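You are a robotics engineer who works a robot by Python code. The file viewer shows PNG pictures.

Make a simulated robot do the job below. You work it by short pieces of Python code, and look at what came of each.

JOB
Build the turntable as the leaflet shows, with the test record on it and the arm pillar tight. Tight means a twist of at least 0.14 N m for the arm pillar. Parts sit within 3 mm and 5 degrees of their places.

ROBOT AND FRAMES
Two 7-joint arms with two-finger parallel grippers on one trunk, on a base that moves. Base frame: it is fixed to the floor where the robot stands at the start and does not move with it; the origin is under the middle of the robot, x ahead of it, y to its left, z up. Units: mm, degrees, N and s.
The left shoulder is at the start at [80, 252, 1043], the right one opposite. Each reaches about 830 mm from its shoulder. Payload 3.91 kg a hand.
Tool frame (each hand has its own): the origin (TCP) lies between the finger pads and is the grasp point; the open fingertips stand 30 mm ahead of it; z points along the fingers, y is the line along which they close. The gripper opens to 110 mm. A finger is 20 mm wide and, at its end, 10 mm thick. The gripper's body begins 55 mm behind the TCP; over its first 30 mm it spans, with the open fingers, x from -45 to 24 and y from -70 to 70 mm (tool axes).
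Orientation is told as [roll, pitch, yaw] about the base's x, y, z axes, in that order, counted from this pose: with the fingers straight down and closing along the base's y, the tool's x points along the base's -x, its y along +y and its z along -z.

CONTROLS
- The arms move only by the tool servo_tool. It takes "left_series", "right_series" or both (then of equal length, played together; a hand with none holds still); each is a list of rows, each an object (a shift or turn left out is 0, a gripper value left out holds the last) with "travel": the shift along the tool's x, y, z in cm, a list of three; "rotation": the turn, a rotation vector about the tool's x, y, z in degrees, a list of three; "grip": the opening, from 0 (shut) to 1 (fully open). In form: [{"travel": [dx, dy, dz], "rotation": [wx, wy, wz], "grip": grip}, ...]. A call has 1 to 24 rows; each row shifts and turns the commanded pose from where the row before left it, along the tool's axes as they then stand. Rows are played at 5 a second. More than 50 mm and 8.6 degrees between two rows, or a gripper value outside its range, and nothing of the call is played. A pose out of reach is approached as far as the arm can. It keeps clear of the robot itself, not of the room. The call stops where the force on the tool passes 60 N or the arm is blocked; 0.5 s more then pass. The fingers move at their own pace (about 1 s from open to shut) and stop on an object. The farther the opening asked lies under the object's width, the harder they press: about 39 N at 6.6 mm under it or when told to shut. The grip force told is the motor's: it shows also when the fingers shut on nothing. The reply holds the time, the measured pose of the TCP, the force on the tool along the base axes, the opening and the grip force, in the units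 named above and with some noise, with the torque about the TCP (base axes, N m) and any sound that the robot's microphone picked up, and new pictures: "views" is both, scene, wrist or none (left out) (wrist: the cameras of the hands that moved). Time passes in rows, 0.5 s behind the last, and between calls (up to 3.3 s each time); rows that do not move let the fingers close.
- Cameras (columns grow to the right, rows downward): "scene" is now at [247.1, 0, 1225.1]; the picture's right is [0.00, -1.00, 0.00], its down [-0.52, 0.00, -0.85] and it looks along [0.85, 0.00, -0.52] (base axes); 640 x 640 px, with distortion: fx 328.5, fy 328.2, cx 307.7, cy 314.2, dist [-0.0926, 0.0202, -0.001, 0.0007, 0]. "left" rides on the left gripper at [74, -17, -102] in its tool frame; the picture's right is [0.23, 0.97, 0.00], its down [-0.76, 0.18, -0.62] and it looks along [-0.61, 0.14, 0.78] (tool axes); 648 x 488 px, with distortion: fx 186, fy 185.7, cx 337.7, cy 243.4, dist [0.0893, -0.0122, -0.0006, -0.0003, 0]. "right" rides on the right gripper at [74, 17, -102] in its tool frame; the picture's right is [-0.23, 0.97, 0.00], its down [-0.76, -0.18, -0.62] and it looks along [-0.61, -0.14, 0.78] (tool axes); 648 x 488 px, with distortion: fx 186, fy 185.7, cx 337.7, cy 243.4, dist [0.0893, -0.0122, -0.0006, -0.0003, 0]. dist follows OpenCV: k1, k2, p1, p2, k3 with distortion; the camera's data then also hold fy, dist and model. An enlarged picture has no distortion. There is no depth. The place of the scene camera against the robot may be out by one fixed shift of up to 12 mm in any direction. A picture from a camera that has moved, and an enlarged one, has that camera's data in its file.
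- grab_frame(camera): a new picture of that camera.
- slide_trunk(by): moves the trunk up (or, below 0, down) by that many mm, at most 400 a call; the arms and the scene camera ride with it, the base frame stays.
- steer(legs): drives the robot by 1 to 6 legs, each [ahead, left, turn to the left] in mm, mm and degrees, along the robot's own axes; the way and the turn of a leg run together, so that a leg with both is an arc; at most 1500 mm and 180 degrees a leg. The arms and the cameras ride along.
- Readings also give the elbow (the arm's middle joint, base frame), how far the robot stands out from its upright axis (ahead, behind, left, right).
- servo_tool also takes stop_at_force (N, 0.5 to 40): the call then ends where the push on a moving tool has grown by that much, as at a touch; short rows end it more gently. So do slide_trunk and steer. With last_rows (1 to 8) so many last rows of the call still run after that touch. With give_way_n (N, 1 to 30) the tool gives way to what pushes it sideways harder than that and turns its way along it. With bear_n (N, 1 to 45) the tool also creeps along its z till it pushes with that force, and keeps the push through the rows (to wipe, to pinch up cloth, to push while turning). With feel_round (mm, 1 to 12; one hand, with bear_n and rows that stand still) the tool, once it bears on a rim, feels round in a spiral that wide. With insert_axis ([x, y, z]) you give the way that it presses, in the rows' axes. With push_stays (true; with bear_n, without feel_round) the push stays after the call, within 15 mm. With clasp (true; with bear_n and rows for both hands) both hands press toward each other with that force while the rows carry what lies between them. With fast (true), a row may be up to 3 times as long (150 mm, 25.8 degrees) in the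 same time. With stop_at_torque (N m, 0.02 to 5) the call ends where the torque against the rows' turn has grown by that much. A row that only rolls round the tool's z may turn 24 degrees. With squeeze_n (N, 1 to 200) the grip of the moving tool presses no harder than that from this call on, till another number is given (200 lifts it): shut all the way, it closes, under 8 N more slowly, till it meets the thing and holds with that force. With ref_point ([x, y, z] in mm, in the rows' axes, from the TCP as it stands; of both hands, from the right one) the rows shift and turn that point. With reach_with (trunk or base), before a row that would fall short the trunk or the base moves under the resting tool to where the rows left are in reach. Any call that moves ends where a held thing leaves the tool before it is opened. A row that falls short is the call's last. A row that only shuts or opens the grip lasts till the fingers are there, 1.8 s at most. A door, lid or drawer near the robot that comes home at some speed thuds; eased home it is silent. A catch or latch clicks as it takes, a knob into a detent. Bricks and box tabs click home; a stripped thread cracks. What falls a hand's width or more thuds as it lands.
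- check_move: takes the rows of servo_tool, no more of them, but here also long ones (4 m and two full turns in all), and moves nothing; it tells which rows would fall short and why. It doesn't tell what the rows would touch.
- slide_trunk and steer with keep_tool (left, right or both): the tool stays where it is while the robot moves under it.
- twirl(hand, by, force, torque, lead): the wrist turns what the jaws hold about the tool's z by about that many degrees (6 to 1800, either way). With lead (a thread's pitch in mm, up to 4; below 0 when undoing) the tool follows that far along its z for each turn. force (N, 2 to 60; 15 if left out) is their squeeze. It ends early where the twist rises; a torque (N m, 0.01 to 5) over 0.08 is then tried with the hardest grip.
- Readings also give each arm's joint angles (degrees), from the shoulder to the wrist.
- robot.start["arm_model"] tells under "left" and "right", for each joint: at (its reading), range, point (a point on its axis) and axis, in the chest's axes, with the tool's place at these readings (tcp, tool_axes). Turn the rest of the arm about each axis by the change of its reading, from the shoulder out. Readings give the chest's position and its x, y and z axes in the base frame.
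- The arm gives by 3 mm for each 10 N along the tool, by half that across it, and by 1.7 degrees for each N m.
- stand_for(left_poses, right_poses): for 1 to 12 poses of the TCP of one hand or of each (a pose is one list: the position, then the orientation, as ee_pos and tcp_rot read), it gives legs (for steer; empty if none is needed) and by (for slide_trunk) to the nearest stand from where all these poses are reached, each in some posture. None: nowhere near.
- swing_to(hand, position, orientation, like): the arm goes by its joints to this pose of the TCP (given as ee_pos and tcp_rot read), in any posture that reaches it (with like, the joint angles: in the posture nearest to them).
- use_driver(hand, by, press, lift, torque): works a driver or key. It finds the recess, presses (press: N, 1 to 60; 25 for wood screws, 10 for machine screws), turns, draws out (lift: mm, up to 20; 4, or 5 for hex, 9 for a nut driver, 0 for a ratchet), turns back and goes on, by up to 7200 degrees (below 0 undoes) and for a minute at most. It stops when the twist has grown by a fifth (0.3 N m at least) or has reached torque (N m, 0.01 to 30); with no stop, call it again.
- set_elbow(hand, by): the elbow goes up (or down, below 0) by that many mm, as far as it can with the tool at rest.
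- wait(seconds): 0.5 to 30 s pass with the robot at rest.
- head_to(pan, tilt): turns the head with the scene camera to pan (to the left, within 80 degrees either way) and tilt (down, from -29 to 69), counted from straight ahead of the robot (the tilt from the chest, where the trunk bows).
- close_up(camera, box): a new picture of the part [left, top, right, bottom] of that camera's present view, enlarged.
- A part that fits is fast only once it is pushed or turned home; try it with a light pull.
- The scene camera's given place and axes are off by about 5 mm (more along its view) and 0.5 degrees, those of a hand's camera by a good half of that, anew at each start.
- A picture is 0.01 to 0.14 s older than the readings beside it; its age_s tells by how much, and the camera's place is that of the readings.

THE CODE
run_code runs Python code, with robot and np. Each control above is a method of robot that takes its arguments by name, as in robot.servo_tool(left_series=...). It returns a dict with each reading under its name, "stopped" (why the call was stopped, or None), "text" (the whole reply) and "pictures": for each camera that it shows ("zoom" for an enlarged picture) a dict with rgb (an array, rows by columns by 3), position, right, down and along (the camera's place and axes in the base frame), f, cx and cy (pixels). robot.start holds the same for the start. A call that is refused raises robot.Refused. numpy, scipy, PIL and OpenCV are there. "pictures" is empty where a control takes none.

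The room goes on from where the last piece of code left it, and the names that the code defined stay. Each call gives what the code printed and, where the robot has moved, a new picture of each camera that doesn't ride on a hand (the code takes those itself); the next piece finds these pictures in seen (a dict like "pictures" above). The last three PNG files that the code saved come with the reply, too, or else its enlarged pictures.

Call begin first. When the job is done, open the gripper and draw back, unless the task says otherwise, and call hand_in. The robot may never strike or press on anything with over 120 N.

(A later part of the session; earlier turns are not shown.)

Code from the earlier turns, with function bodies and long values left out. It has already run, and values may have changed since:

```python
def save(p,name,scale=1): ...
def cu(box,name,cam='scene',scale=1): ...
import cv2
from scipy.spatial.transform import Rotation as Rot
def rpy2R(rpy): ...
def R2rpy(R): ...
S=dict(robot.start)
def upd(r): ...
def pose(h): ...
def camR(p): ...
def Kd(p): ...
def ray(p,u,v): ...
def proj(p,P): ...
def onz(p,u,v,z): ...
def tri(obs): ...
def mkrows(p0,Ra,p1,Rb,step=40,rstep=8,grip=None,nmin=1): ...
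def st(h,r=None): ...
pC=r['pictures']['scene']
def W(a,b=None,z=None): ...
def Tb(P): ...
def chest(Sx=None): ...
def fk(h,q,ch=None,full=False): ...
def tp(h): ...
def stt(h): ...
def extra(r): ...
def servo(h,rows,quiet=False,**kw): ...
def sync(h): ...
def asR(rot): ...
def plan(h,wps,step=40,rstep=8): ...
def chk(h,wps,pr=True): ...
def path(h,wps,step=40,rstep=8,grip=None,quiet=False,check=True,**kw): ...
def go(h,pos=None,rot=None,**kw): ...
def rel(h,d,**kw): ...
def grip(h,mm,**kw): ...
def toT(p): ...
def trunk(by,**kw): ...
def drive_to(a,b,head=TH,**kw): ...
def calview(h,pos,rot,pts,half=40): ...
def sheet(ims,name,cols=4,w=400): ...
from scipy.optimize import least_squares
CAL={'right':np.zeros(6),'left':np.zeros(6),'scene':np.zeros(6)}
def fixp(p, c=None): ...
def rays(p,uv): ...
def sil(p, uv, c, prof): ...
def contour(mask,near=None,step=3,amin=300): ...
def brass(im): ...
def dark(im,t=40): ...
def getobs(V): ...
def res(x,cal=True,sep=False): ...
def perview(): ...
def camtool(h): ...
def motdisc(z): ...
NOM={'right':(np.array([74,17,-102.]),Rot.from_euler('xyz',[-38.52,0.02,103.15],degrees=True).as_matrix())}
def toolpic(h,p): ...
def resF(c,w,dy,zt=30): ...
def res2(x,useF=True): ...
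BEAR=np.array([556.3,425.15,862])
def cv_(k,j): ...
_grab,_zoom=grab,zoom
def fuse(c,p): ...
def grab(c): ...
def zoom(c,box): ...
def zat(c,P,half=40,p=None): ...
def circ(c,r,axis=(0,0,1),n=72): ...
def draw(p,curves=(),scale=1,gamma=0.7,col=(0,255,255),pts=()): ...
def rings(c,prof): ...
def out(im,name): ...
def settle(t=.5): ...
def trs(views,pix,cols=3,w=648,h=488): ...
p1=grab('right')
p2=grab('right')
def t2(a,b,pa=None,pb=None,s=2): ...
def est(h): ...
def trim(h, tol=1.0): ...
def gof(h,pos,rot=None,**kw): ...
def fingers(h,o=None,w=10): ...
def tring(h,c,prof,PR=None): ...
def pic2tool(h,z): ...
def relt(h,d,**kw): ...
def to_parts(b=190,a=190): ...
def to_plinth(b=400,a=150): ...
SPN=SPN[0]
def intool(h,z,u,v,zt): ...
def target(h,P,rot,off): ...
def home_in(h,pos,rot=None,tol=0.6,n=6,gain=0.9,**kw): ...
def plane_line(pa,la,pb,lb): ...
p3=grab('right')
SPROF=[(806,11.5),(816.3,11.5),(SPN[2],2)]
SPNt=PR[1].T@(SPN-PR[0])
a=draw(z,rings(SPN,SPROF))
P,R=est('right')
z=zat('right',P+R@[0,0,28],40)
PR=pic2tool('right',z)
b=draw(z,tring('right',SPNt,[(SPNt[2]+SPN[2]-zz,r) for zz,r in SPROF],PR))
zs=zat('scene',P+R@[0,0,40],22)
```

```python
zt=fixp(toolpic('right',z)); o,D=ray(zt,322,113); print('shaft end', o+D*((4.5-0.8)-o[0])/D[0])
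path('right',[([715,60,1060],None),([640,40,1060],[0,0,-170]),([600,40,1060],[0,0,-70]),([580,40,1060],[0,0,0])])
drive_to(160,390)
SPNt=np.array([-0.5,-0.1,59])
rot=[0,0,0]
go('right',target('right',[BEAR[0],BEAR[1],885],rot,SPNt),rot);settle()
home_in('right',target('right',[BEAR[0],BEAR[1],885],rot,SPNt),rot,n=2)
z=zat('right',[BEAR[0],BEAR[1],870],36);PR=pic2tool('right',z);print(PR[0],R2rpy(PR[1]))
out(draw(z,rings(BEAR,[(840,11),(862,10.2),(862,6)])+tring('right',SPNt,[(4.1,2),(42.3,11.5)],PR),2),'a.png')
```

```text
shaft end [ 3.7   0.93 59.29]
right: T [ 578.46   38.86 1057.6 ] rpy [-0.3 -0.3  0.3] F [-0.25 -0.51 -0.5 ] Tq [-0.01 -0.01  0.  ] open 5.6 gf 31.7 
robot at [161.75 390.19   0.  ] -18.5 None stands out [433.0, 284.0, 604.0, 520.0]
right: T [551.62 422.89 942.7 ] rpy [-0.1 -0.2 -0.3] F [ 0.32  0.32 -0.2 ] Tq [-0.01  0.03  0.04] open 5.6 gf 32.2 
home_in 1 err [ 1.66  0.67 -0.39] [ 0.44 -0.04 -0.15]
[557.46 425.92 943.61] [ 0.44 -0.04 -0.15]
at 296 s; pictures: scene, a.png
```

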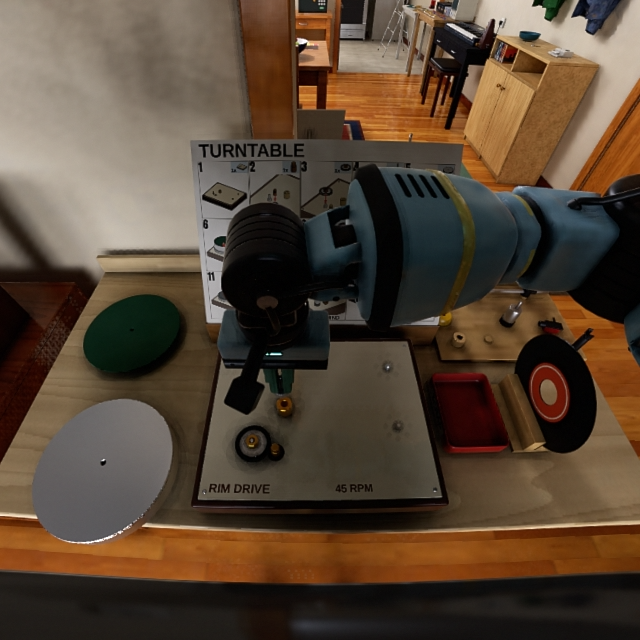

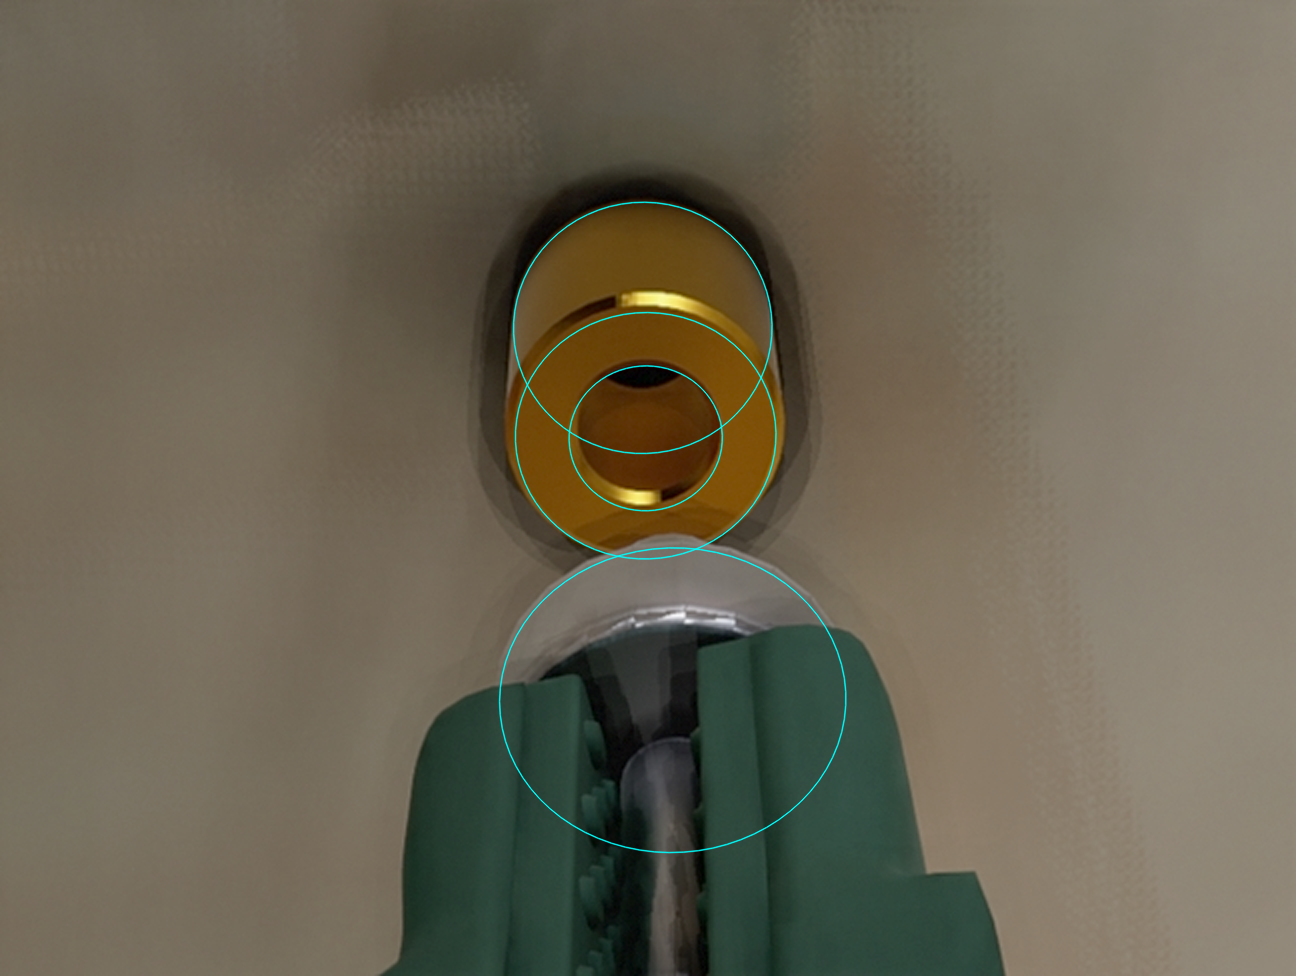

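```python
def fitsil(z,mask,c0,prof,near=None,lim=2.5):
    uv=contour(mask,near=near,step=2)
    e=sil(z,uv,c0,prof); uv=uv[abs(e)<lim]
    s=least_squares(lambda c:sil(z,uv,c,prof),c0[:2],loss='cauchy',f_scale=.15)
    return s.x,np.median(abs(s.fun)),len(uv)
BPROF=[(840,10.82),(861.1,10.82),(861.9,10.0)]
def spin_err():
    z=zat('right',[BEAR[0],BEAR[1],865],36);PR=pic2tool('right',z)
    c,m,n=fitsil(z,brass(z['rgb']),BEAR,BPROF)
    tip=PR[0]+PR[1]@SPNt
    print('tip',tip,'bearing seen',c,round(m,2),n,'err',tip[:2]-c); return z,tip,c
z,tip,c=spin_err()
rel('right',[*(c-tip[:2]),865.5-tip[2]],step=5,stop_at_force=4,check=False);settle()
for i in range(3):
    z,tip,c=spin_err()
    if np.linalg.norm(c-tip[:2])<0.45: break
    rel('right',[*(c-tip[:2]),0],check=False,quiet=True);settle()
out(draw(z,rings(c,[(840,11),(862,10.2),(862,6)]),1.5),'a.png')
```

```text
tip [558.01 426.27 884.62] bearing seen [556.32 425.02] 0.18 237 err [1.69 1.25]
right: T [556.05 424.47 925.2 ] rpy [ 0.4 -0.1 -0.2] F [ 0.16 -0.16 -0.4 ] Tq [-0.03 -0.   -0.01] open 5.6 gf 32.3 
tip [557.34 425.06 866.42] bearing seen [555.66 425.45] 0.24 200 err [ 1.68 -0.39]
tip [556.22 425.93 867.34] bearing seen [557.23 425.15] 0.2 191 err [-1.01  0.78]
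tip [556.98 425.38 866.46] bearing seen [556.68 424.68] 0.2 195 err [0.3  0.69]
at 301 s; pictures: scene, a.png
```

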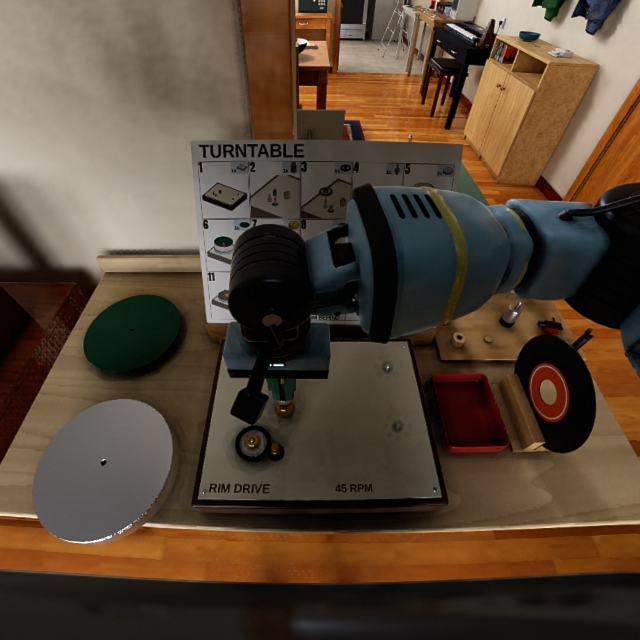

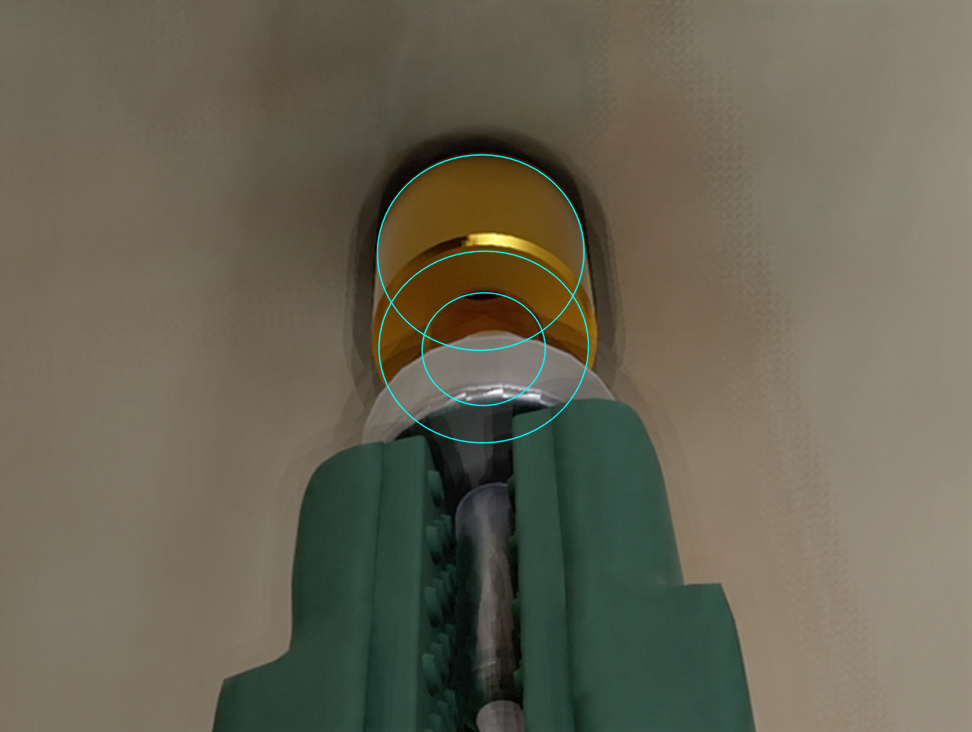

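```python
r=rel('right',[0,0,-25],step=1.5,stop_at_force=4,check=False);settle()
P,R=est('right');print(P)
if P[2]>915:
    r=servo('right',[{}]*5,bear_n=9,feel_round=3); sync('right');settle();print(est('right')[0])
z=zat('right',[BEAR[0],BEAR[1],865],36)
out(draw(z,rings(BEAR,[(840,11),(862,11),(872,11.5)]),1.5),'a.png')
```

```text
>> stopped in row 17 (right hand): the force on the tool changed by as much as was asked; the commanded pose now lies on the row's line, as far along as the tool got
right: T [556.21 424.   904.9 ] rpy [ 0.4 -0.1 -0.2] F [0.28 1.04 0.4 ] Tq [-0.01  0.01  0.03] open 5.6 gf 32.0 STOP:stopped in row 17 (right hand): the force on the tool changed by as much as was asked; the commanded pose now lies on the row's line, as far along as the tool got
[555.87 424.67 904.31]
at 305 s; pictures: scene, a.png
```

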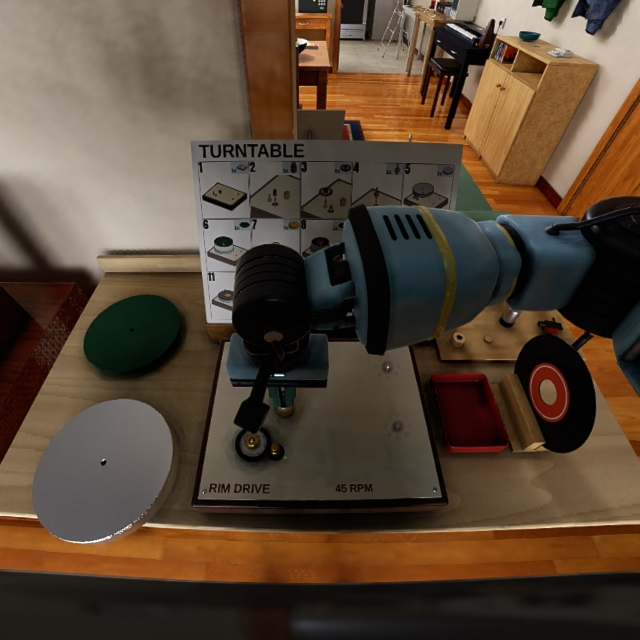

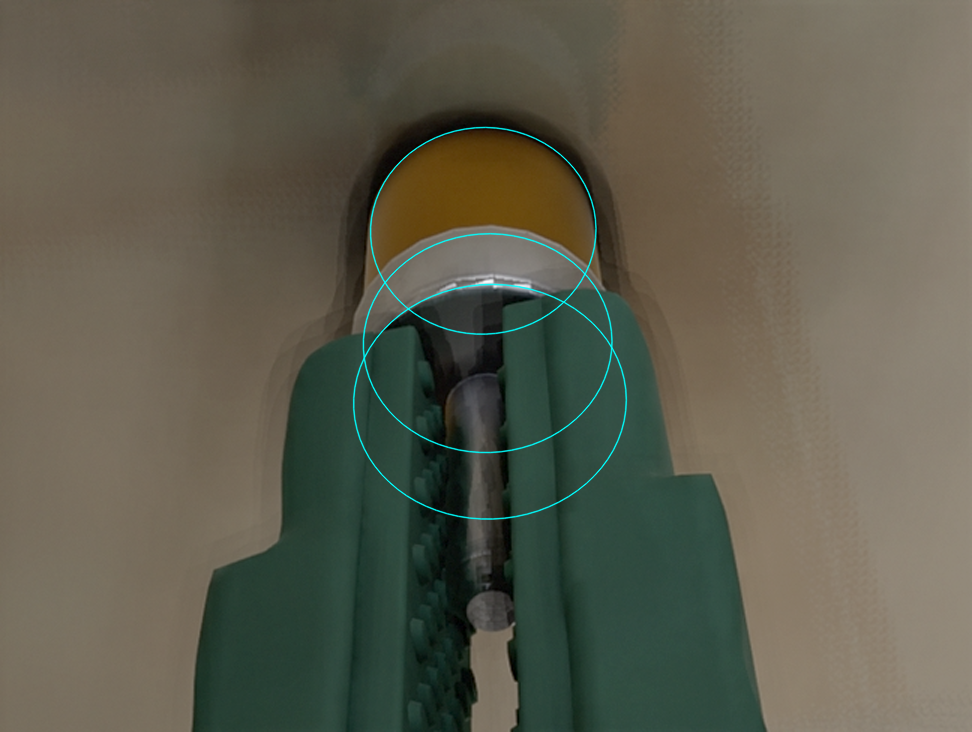

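```python
r=rel('right',[0,0,-4],step=0.5,stop_at_force=9,check=False);settle();print(est('right')[0])
grip('right',24)
rel('right',[0,0,50],step=10);settle()
z=zat('right',[BEAR[0],BEAR[1],880],40)
out(draw(z,rings(BEAR,[(840,11),(872.5,11),(900.2,2)]),1.2),'a.png')
go('right',[540,200,1060],[0,0,0])
print(S['left_joint angles']);stt('left')
chk('left',[([520,690,1000],[0,0,0])])
```

```text
>> stopped in row 8 (right hand): the force on the tool changed by as much as was asked; the commanded pose now lies on the row's line, as far along as the tool got
right: T [556.14 423.55 904.9 ] rpy [ 0.6 -0.1 -0.1] F [-1.84  1.71 -0.4 ] Tq [0.09 0.07 0.01] open 5.6 gf 31.9 STOP:stopped in row 8 (right hand): the force on the tool changed by as much as was asked; the commanded pose now lies on the row's line, as far along as the tool got
[556.34 424.3  904.86]
right: T [556.71 423.75 904.  ] rpy [ 0.   0.1 -0.2] F [-0.28 -0.1  -0.8 ] Tq [ 0.01  0.   -0.01] open 23.7 gf 0.0 
right: T [554.72 423.39 954.6 ] rpy [ 0.   0.  -0.1] F [ 0.16 -1.11  0.3 ] Tq [0.01 0.03 0.  ] open 23.7 gf 0.1 
right: T [ 538.97  202.9  1060.9 ] rpy [-0.1 -0.1 -0.2] F [ 1.23 -0.22  0.1 ] Tq [-0.02  0.03 -0.02] open 23.7 gf 0.1 
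[161.0, 63.4, -88.6, 119.3, 131.5, -114.6, 65.5]
left: T [ 474.54  689.5  1236.5 ] rpy [-0.1  0.  -0.3] F [-0.1   0.92  0.9 ] Tq [-0.01 -0.    0.  ] open 109.8 gf 0.1 
every row is in reach
at 312 s; pictures: scene, a.png
```

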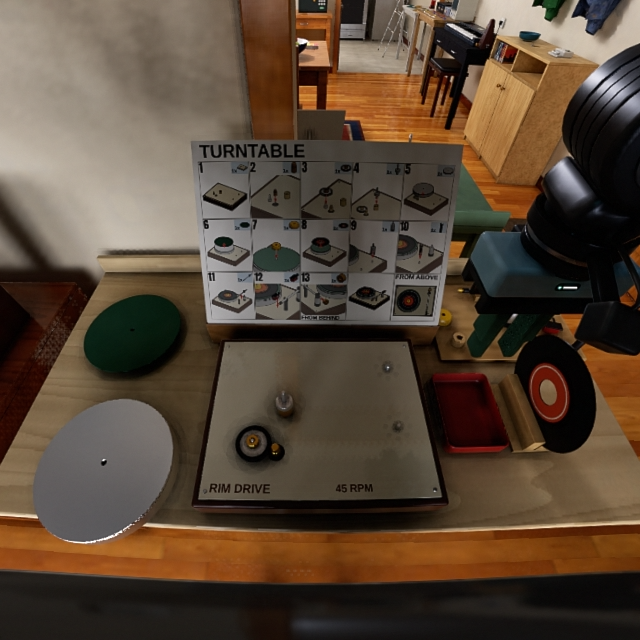

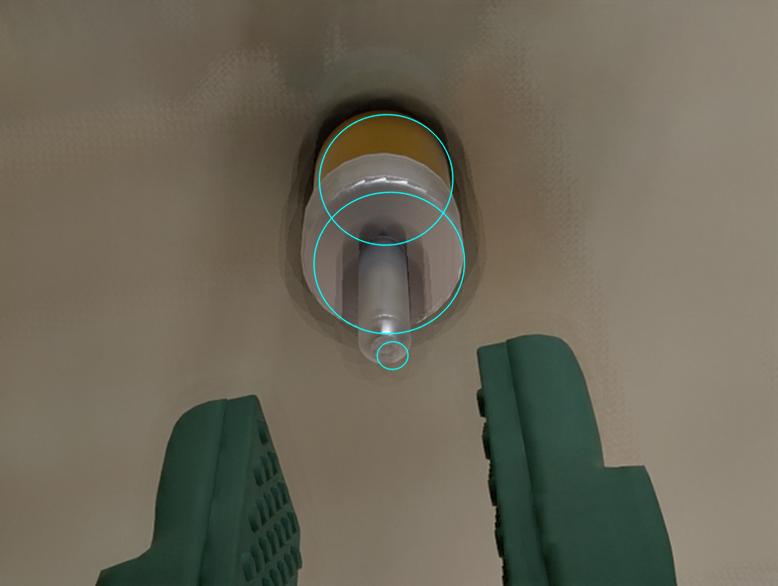

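```python
sync('left')
go('left',[520,690,960],[0,0,0]);settle()
Es=[]
for d in ([0,0,5],[5,0,0],[0,5,0],[0,-5,0],[-5,0,0],[0,0,-5]):
    rel('left',d,quiet=True,check=False);settle();p=_grab('left');P,R=tp('left');Es.append(np.r_[R.T@(p['position']-P),Rot.from_matrix(R.T@camR(p)).as_euler('xyz',degrees=True)])
Es=np.array(Es);print(Es.mean(0),Es.std(0))
NOM['left']=(np.array([74,-17,-102.]),Rot.from_euler('xyz',Es.mean(0)[3:],degrees=True).as_matrix())
FL=[]
for o in (110,50,16):
    grip('left',o);settle()
    P,R=tp('left');o=S['left_opening']
    p=grab('left')
    for sg in(1,-1):
        FL.append((o,sg,toolpic('left',zat('left',P+R@[0,sg*o/2,20],36,p))))
sheet([draw(f[2]) for f in FL],'a.png',3,648)
grip('left',110)
```

```text
left: T [520.04 689.33 962.4 ] rpy [ 0.   0.1 -0.3] F [ 0.38 -0.19  0.4 ] Tq [0.03 0.02 0.  ] open 109.8 gf 0.1 
[  74.53  -16.82 -102.    -38.52   -0.06   76.99] [0.84 0.61 0.97 0.05 0.04 0.04]
left: T [519.32 688.67 960.2 ] rpy [0.  0.  0.4] F [ 1.04 -0.6   0.1 ] Tq [0.01 0.01 0.03] open 109.8 gf 0.0 
left: T [519.73 690.28 959.4 ] rpy [0.  0.  0.4] F [-0.51 -0.06 -0.2 ] Tq [-0.    0.01  0.02] open 50.5 gf 0.1 
left: T [519.73 690.28 959.4 ] rpy [0.  0.  0.4] F [0.32 0.63 0.3 ] Tq [-0.03  0.02  0.01] open 15.4 gf 0.0 
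left: T [519.73 690.28 959.4 ] rpy [0.  0.  0.4] F [-0.1  0.6  0.5] Tq [ 0.02 -0.    0.  ] open 110.0 gf 0.1
at 326 s; pictures: scene, a.png
```

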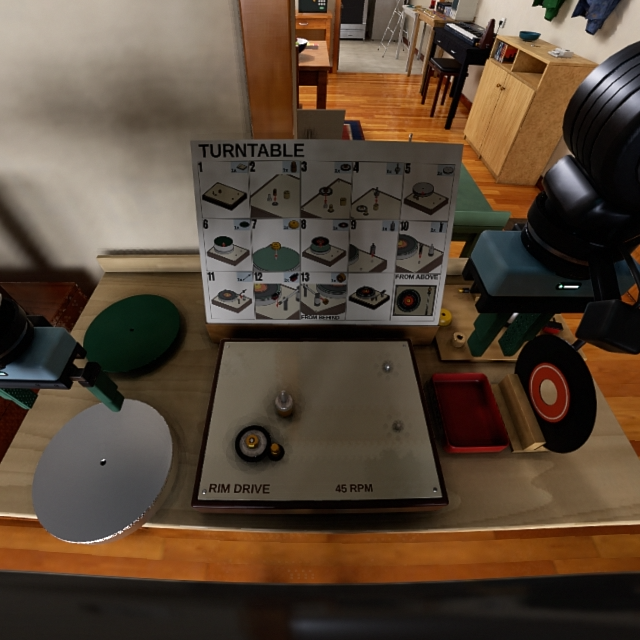

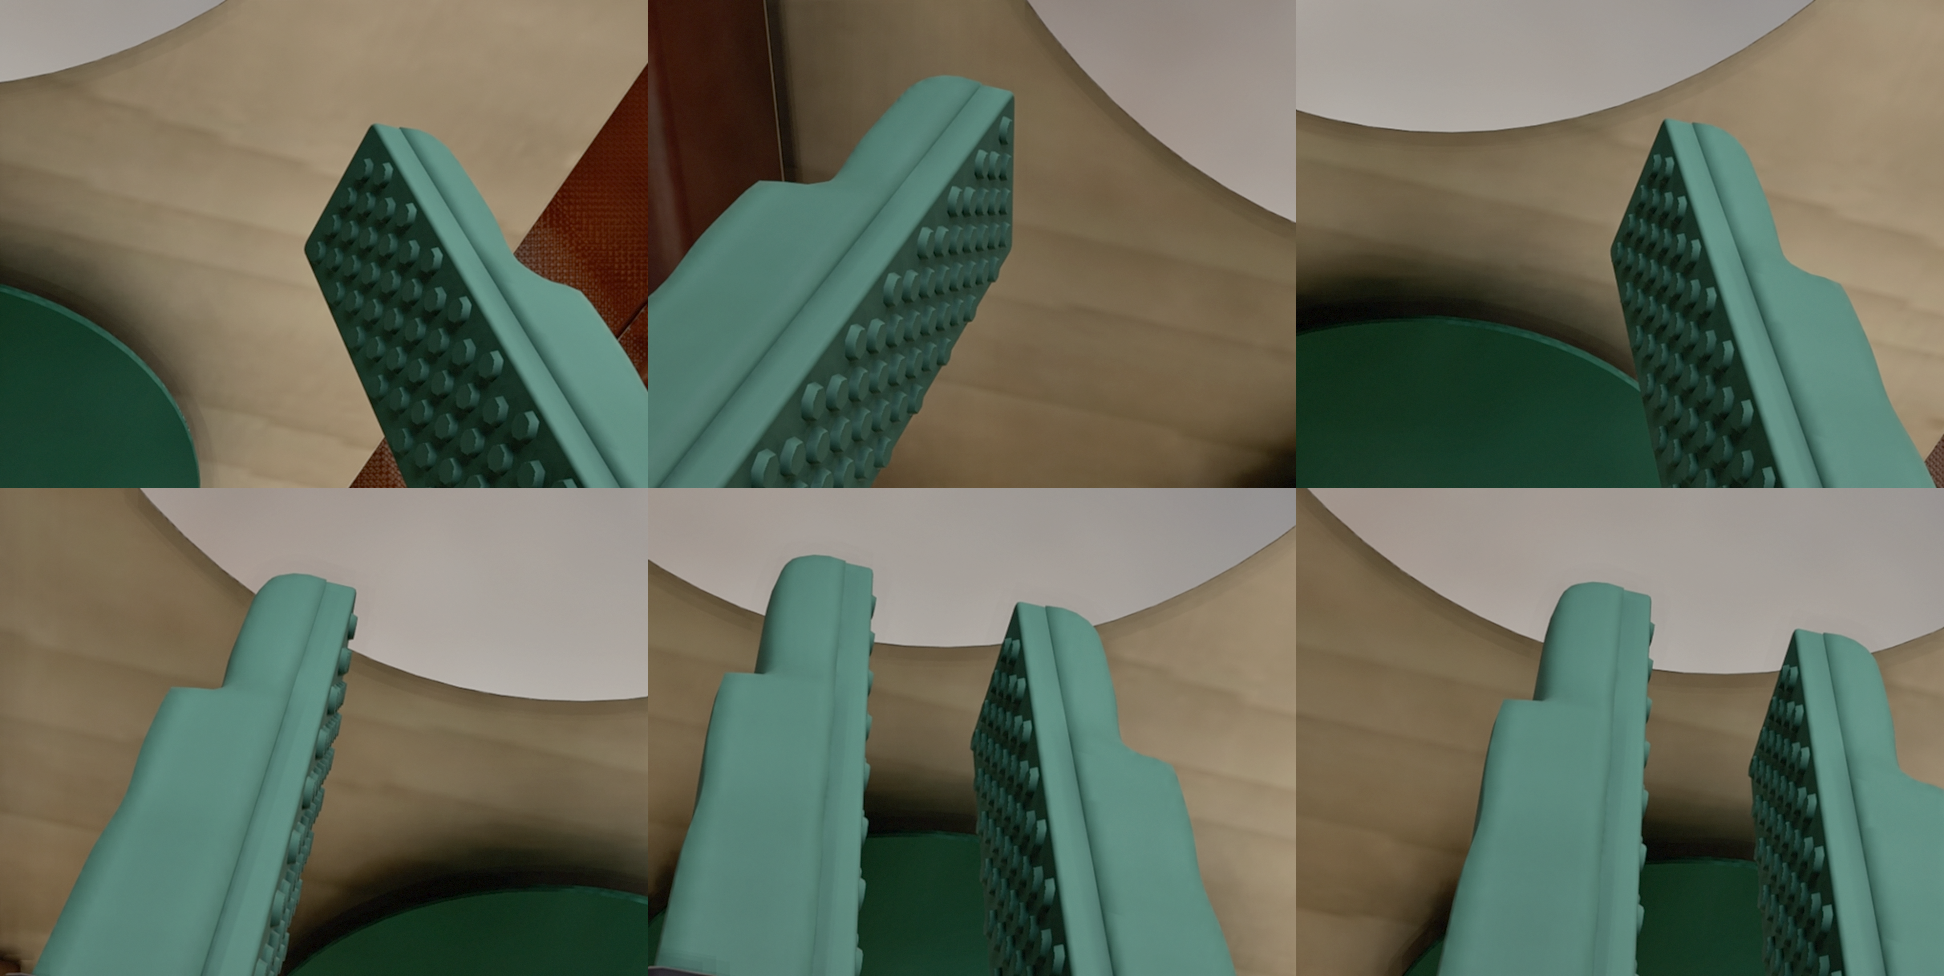

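```python
foL=[(0,1,1,374,123),(0,1,-1,304,249),(1,-1,1,366,93),(1,-1,-1,364,254),(2,1,1,369,119),(2,1,-1,315,250),(3,-1,1,356,101),(4,1,1,369,114),(4,1,-1,324,248),(4,-1,1,225,81),(5,1,1,500,141),(5,-1,1,356,108)]
def resFL(c,w=9.83,dy=0.91):
    o_=[]
    for k,sg,sx,u,v in foL:
        o,_,p=FL[k]; o_+=list((proj(fixp(p,c),[sx*w,sg*(o/2+dy),30])-[u,v])/8)
    return np.array(o_)
s=least_squares(lambda x:np.r_[resFL(x)/0.15,x[:3]/5,x[3:6]/0.3],np.zeros(6));print(s.x,resFL(s.x))
CAL['left']=s.x.copy()
VL=[]
for pos,rot in [([560,700,1020],[0,0,0]),([590,620,1020],[0,0,0]),([560,680,1000],[0,0,70])]:
    go('left',pos,rot);settle();p=grab('left');VL.append(p)
sheet([draw(p) for p in VL],'a.png',3,648)
```

```text
[-2.95  0.86 -0.94 -0.27  0.02 -0.33] [-0.05 -0.18 -0.08 -0.06  0.04  0.1   0.03 -0.23  0.08 -0.18 -0.04  0.24 -0.04 -0.    0.1  -0.1   0.1   0.49 -0.05  0.04  0.   -0.11 -0.12  0.04]
left: T [ 560.13  699.69 1019.6 ] rpy [-0.1  0.1  0.4] F [-0.25  0.44  0.4 ] Tq [-0.   -0.02 -0.03] open 110.0 gf 0.0 
left: T [ 589.89  618.33 1020.3 ] rpy [0.1 0.1 0.4] F [ 0.95  0.63 -0.2 ] Tq [-0.    0.01 -0.04] open 110.0 gf 0.1 
left: T [558.54 681.13 999.2 ] rpy [ 0.   0.1 70.5] F [ 0.29 -1.17  0.  ] Tq [0.01 0.03 0.02] open 110.0 gf 0.0
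at 331 s; pictures: scene, a.png
```

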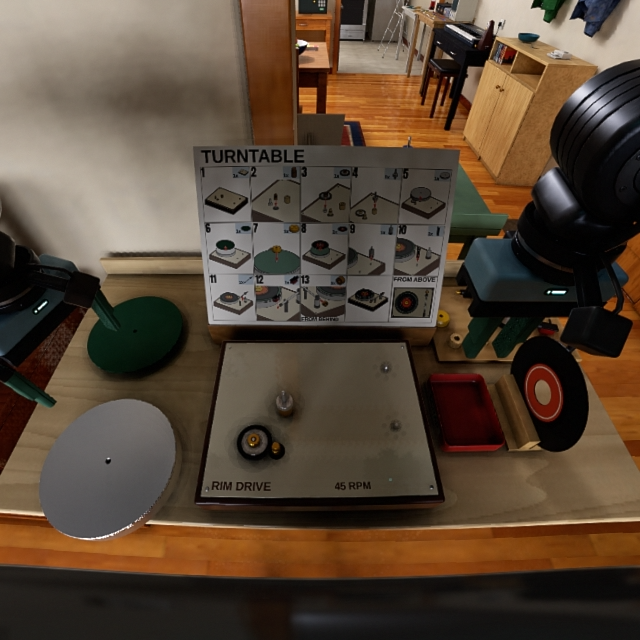

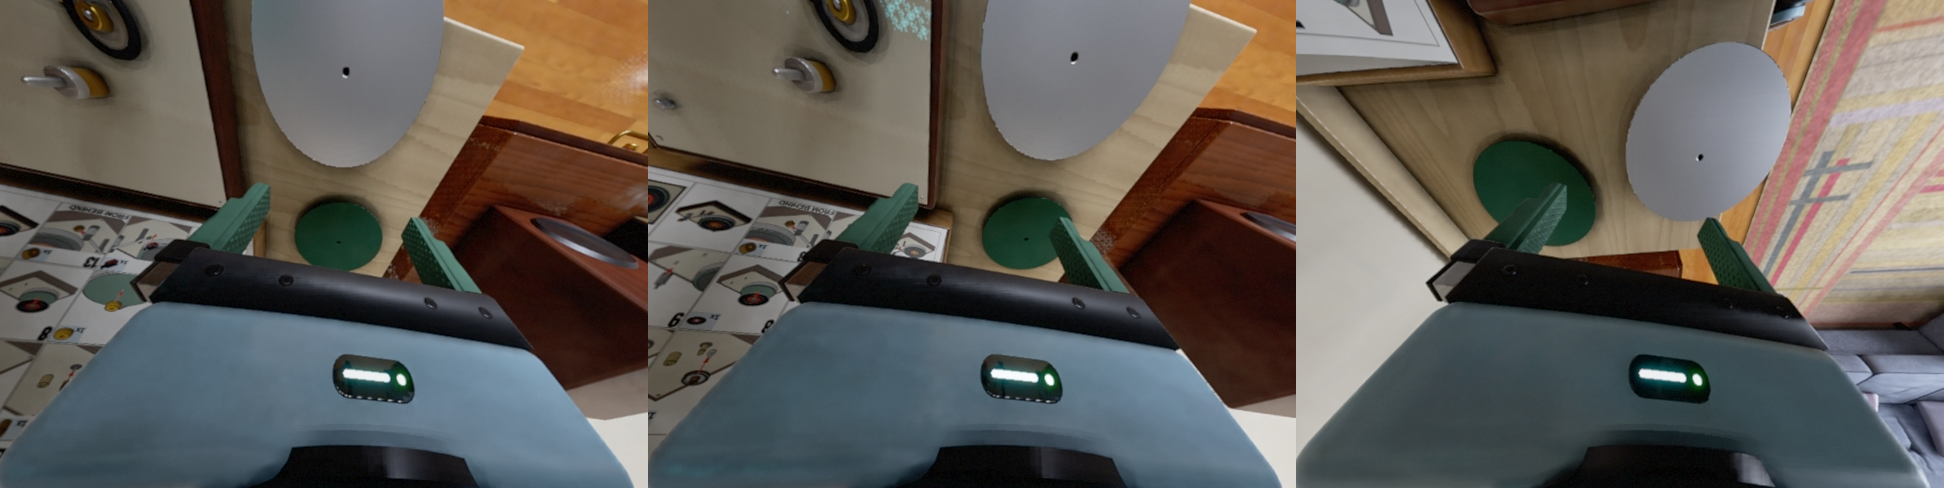

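```python
PLT=trs(VL,[(346,72),(1074,58),(1699,157)]);print(PLT);PLT=PLT[0]
MAT=trs(VL[:2]+[fuse('scene',toT(pC))],[(338.5,242),(1026.5,239),(331,300)],h=1000);print(MAT);MAT=MAT[0]
V=[]
for pos,rot in [([520,680,940],[0,0,70]),([500,690,940],[0,0,140]),([520,690,940],[0,0,0])]:
    go('left',pos,rot,quiet=True);settle();p=grab('left');V.append([zat('left',PLT,32,p),p,zat('left',MAT,32,p)])
go('left',[700,720,920],[0,0,0]);settle();zM1=zat('left',MAT,32);pM1=grab('left')
go('left',[700,720,920],[0,0,-50]);settle();zM2=zat('left',MAT,32);pM2=grab('left')
sheet([draw(v[0]) for v in V]+[draw(V[2][2]),draw(zM1),draw(zM2)],'a.png',3,648)
```

```text
(array([473.9 , 684.19, 829.38]), array([0.31, 0.61, 0.49]))
(array([729.58, 738.45, 807.54]), array([0.34, 0.86, 0.58]))
left hand would fall short: row 4, 5, 6 (row 4: joint 7 at its end (1 is at the shoulder); short by 2.0 mm and 8.0 degrees; another posture of the arm reaches the last pose; with reach_with the robot looks for a place from which the rows are in reach)
Traceback (most recent call last):
  File "code57", line 6, in <module>
    go('left',pos,rot,quiet=True);settle();p=grab('left');V.append([zat('left',PLT,32,p),p,zat('left',MAT,32,p)])
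    ~~^^^^^^^^^^^^^^^^^^^^^^^^^^^
  File "code14", line 33, in go
    def go(h,pos=None,rot=None,**kw): return path(h,[(pos,rot)],**kw)
                                             ~~~~^^^^^^^^^^^^^^^^^^^^
  File "code14", line 21, in path
    if check and not chk(h,wps,pr=False): raise RuntimeError('not in reach')
                                          ^^^^^^^^^^^^^^^^^^^^^^^^^^^^^^^^^^
RuntimeError: not in reach
at 333 s; pictures: scene, 718_zoom.png, 719_zoom.png
```

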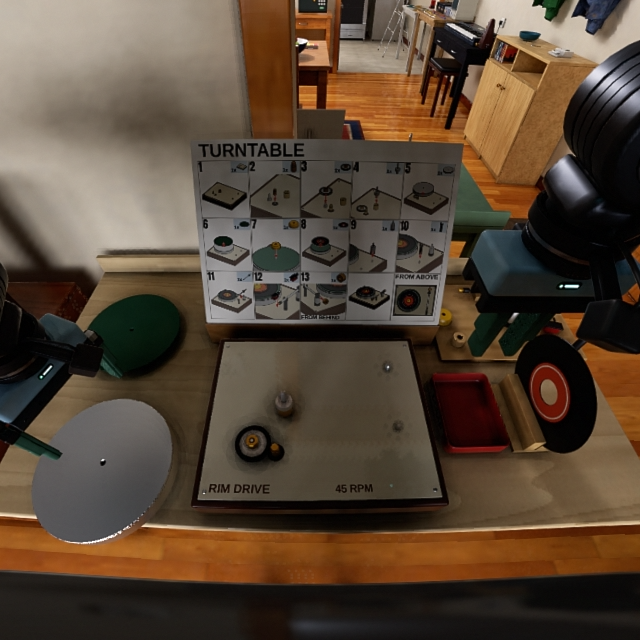

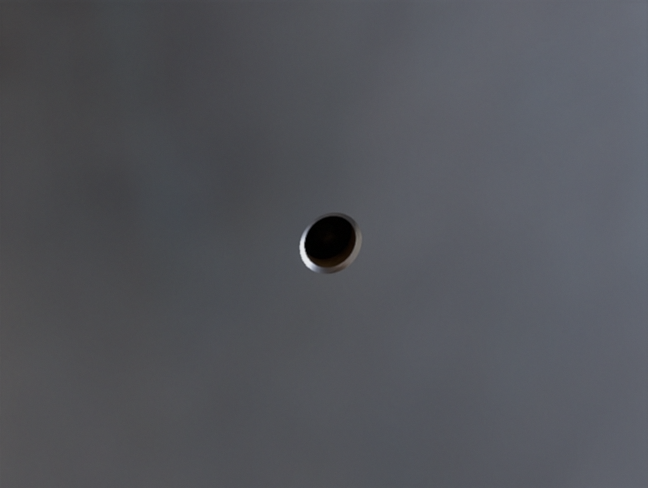

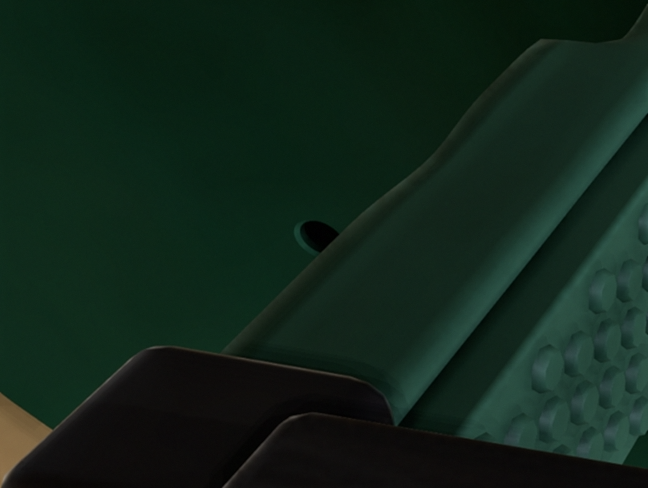

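```python
for pos,rot in [([520,690,940],[0,0,0]),([480,700,940],[0,0,-90])]:
    go('left',pos,rot,quiet=True);settle();p=grab('left');V.append([zat('left',PLT,32,p),p,zat('left',MAT,32,p)])
go('left',[700,740,920],[0,0,-80]);settle();zM2=zat('left',MAT,32);pM2=grab('left')
go('left',[700,730,920],[0,0,0]);settle();zM1=zat('left',MAT,32);pM1=grab('left')
sheet([draw(v[0]) for v in V]+[draw(V[1][2]),draw(zM1),draw(zM2)],'a.png',3,648)
sheet([draw(v[1],[circ(PLT,100),circ(MAT,96)]) for v in V]+[draw(p,[circ(PLT,100),circ(MAT,96)]) for p in(pM1,pM2)],'b.png',3,648)
```

```text
left: T [699.38 741.75 920.6 ] rpy [ -0.2  -0.1 -80.1] F [ 0.32  0.   -0.7 ] Tq [ 0.02 -0.    0.02] open 110.0 gf 0.0 
left: T [699.8  731.34 919.4 ] rpy [0.1 0.  0.3] F [-0.6   0.22  0.7 ] Tq [-0.02  0.    0.  ] open 110.0 gf 0.1
at 344 s; pictures: scene, a.png, b.png
```

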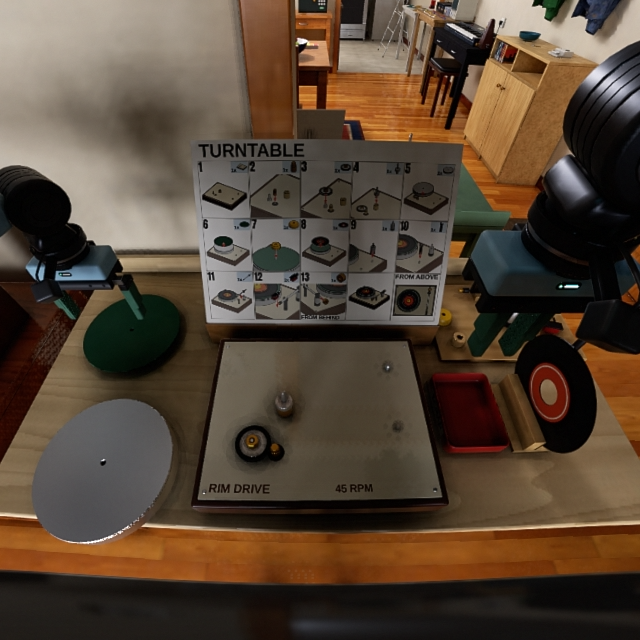

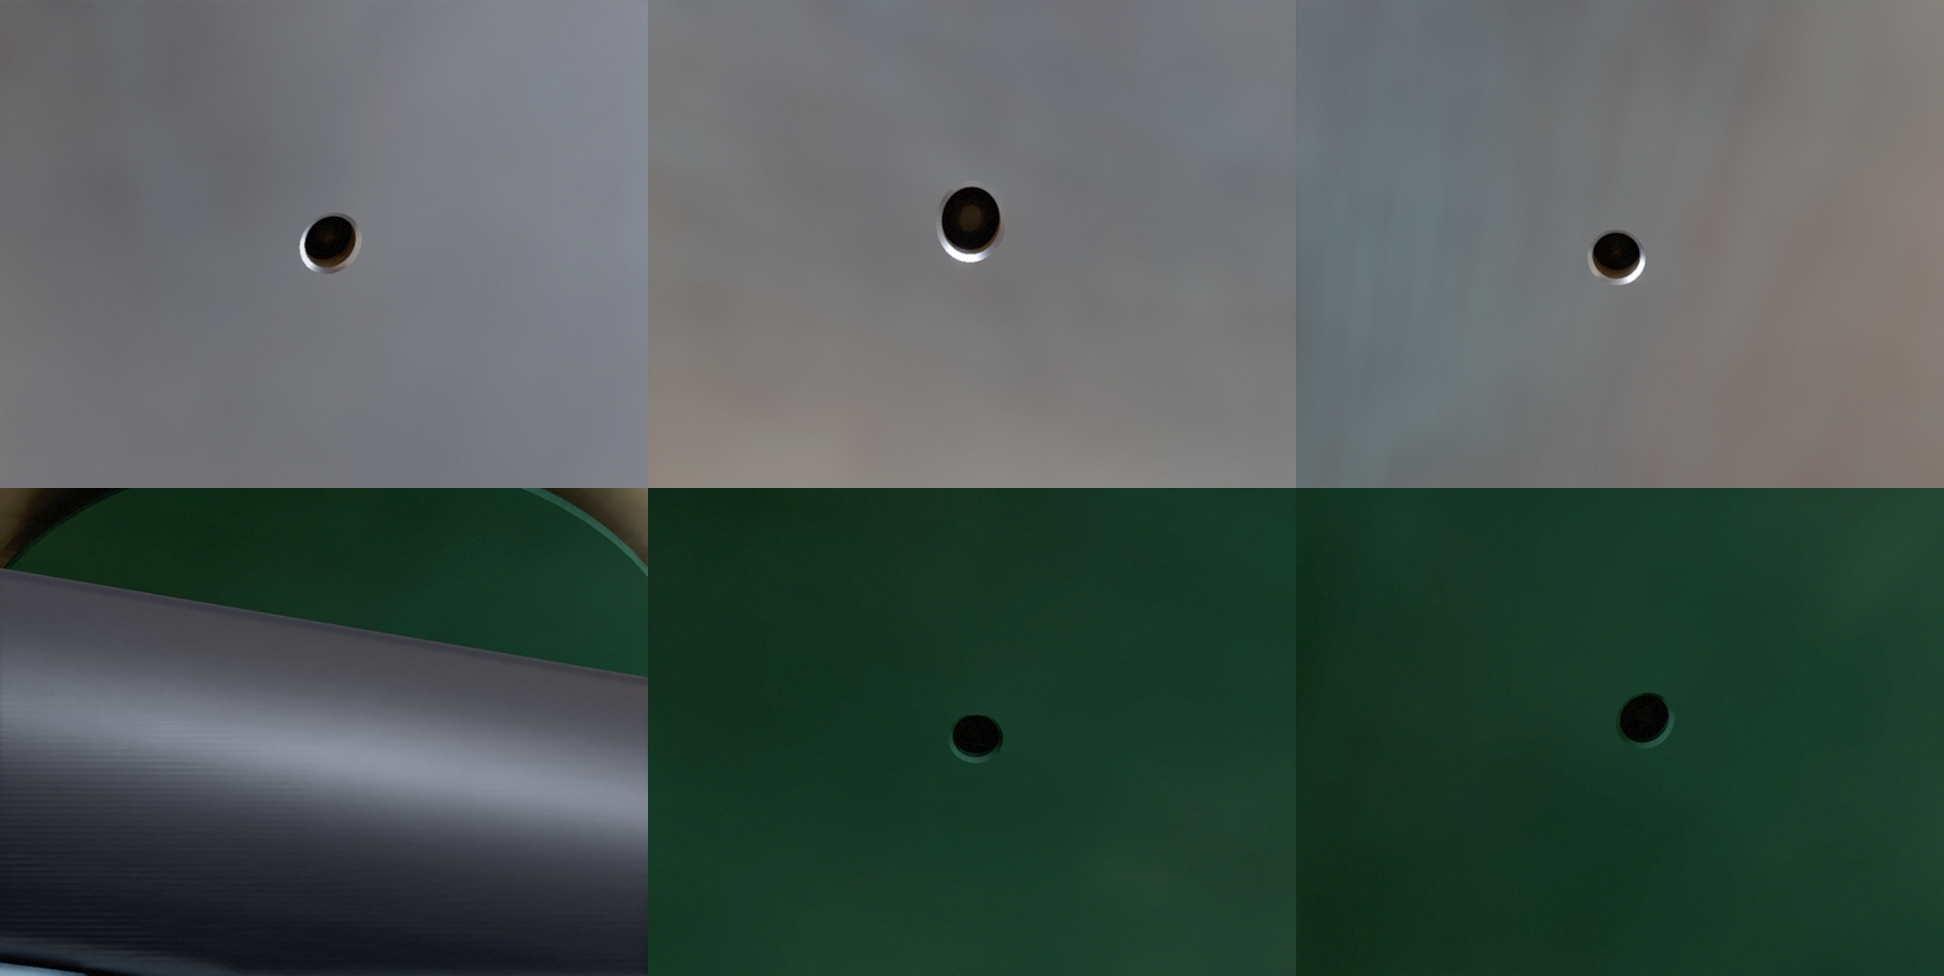

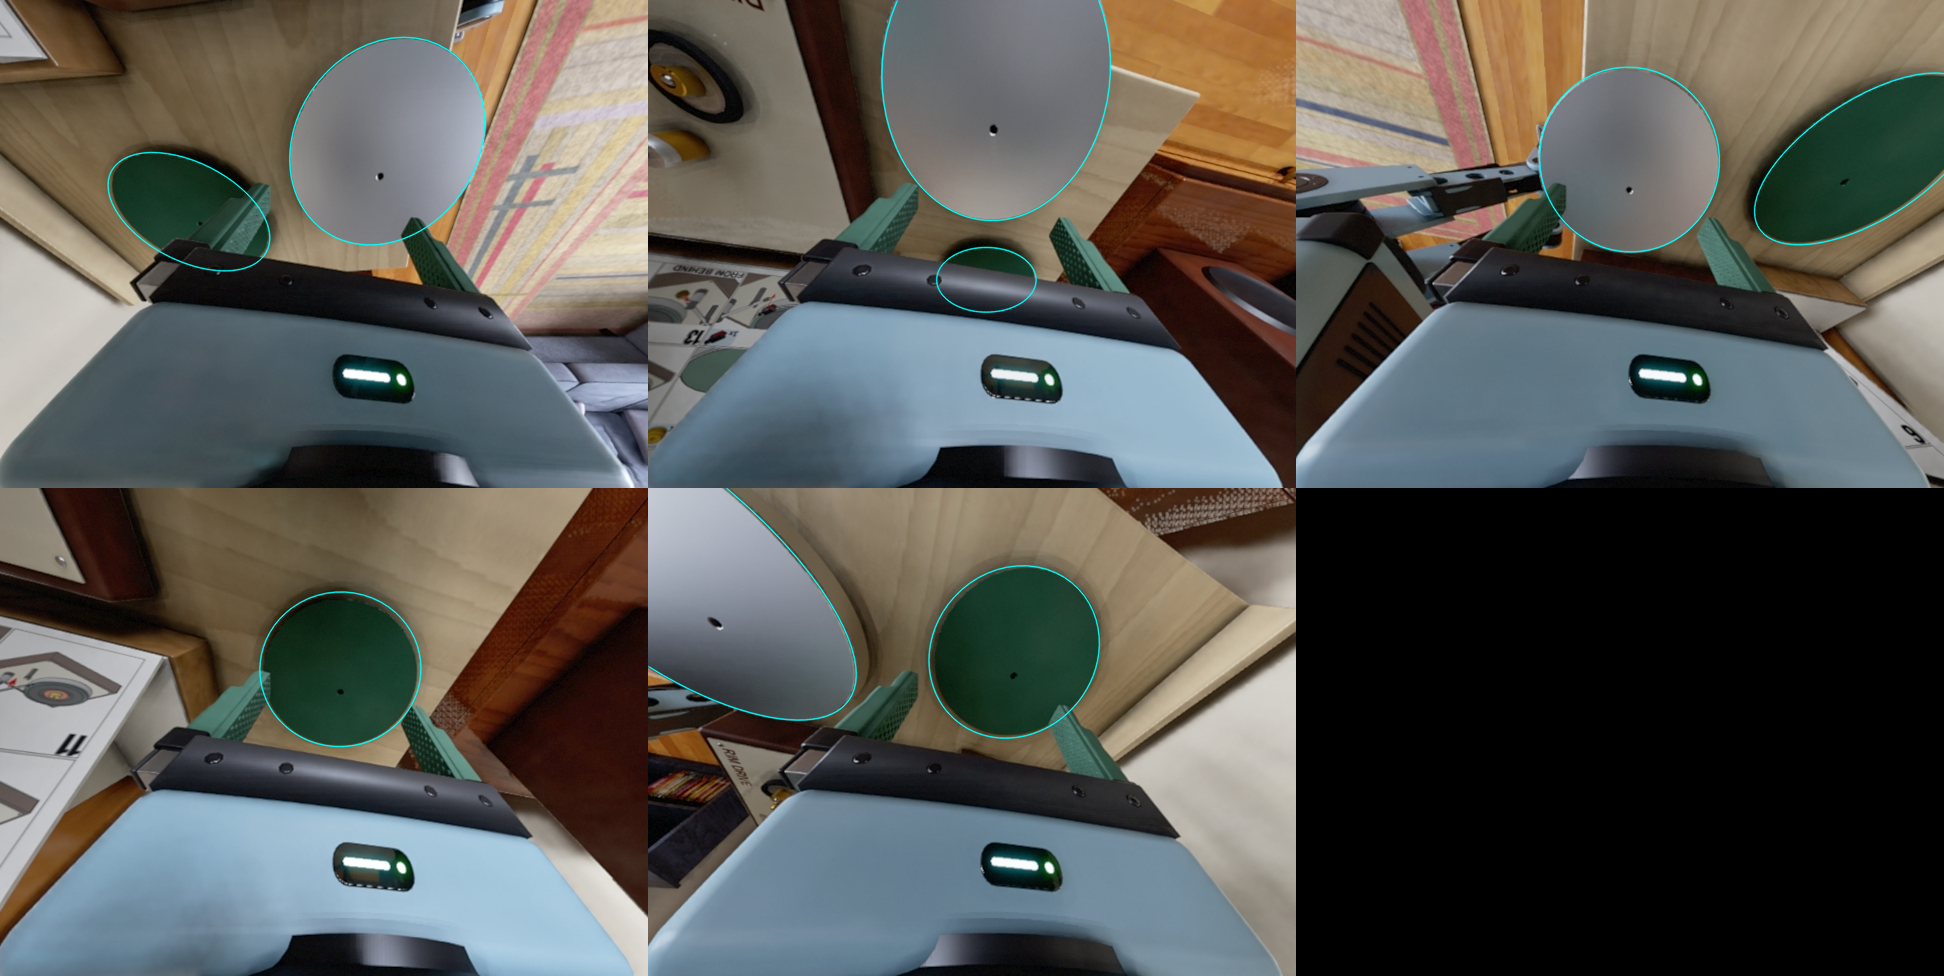

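```python
PLT=trs([v[0] for v in V],[(330.5,242.5),(970.5,222),(1616.5,257)]);print(PLT);PLT=PLT[0]
MAT=trs([zM1,zM2],[(976,738),(1645.5,720)]);print(MAT);MAT=MAT[0]
def fitdisc(ps,maskf,c0,r0,z0):
    obs=[]
    for p in ps:
        uv=contour(maskf(p['rgb']),near=proj(p,c0+[30,0,0]),step=2); e=sil(p,uv,c0,[(z0,r0)]*2); obs.append((p,uv[abs(e)<6]))
    s=least_squares(lambda x:np.concatenate([sil(p,uv,x[:2],[(x[2],x[3])]*2) for p,uv in obs]),[c0[0],c0[1],z0,r0],loss='cauchy',f_scale=.5);return s.x,np.median(abs(s.fun))
def green(im):
    im=cv2.GaussianBlur(im,(0,0),.7).astype(float); return (im[...,1]>im[...,0]*1.15)
print(fitdisc([pM1,pM2,V[2][1],VL[0],VL[2]],green,MAT,93,MAT[2]))
print('leaflet BL',tri([(pM1,164,169),(V[0][1],86,51)]),'stand NL top',tri([(pM1,207,150),(V[0][1],119,56)]),'plate FL',tri([(pM1,83,94),(VL[0],229,206)]))
go('left',[560,700,1060],[0,0,0])
r=upd(robot.head_to(pan=45,tilt=30)); pF=fuse('scene',toT(r['pictures']['scene'])); out(draw(pF,scale=1.5),'a.png')
```

```text
(array([472.98, 683.44, 832.7 ]), array([0.32, 0.71, 0.46]))
(array([734.14, 740.08, 802.37]), array([0.1, 0.1]))
(array([734.11, 739.52, 798.49,  95.64]), np.float64(0.4955859122156099))
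leaflet BL (array([723.27, 564.03, 816.73]), array([10.82, 10.82])) stand NL top (array([725.2 , 567.82, 764.24]), array([2.48, 2.48])) plate FL (array([678.36, 537.33, 837.49]), array([1.92, 1.92]))
left: T [ 558.36  699.94 1061.4 ] rpy [ 0.2 -0.3  0.3] F [-0.25  0.13 -0.2 ] Tq [ 0.04  0.01 -0.03] open 110.0 gf 0.1
at 347 s; pictures: scene, a.png
```

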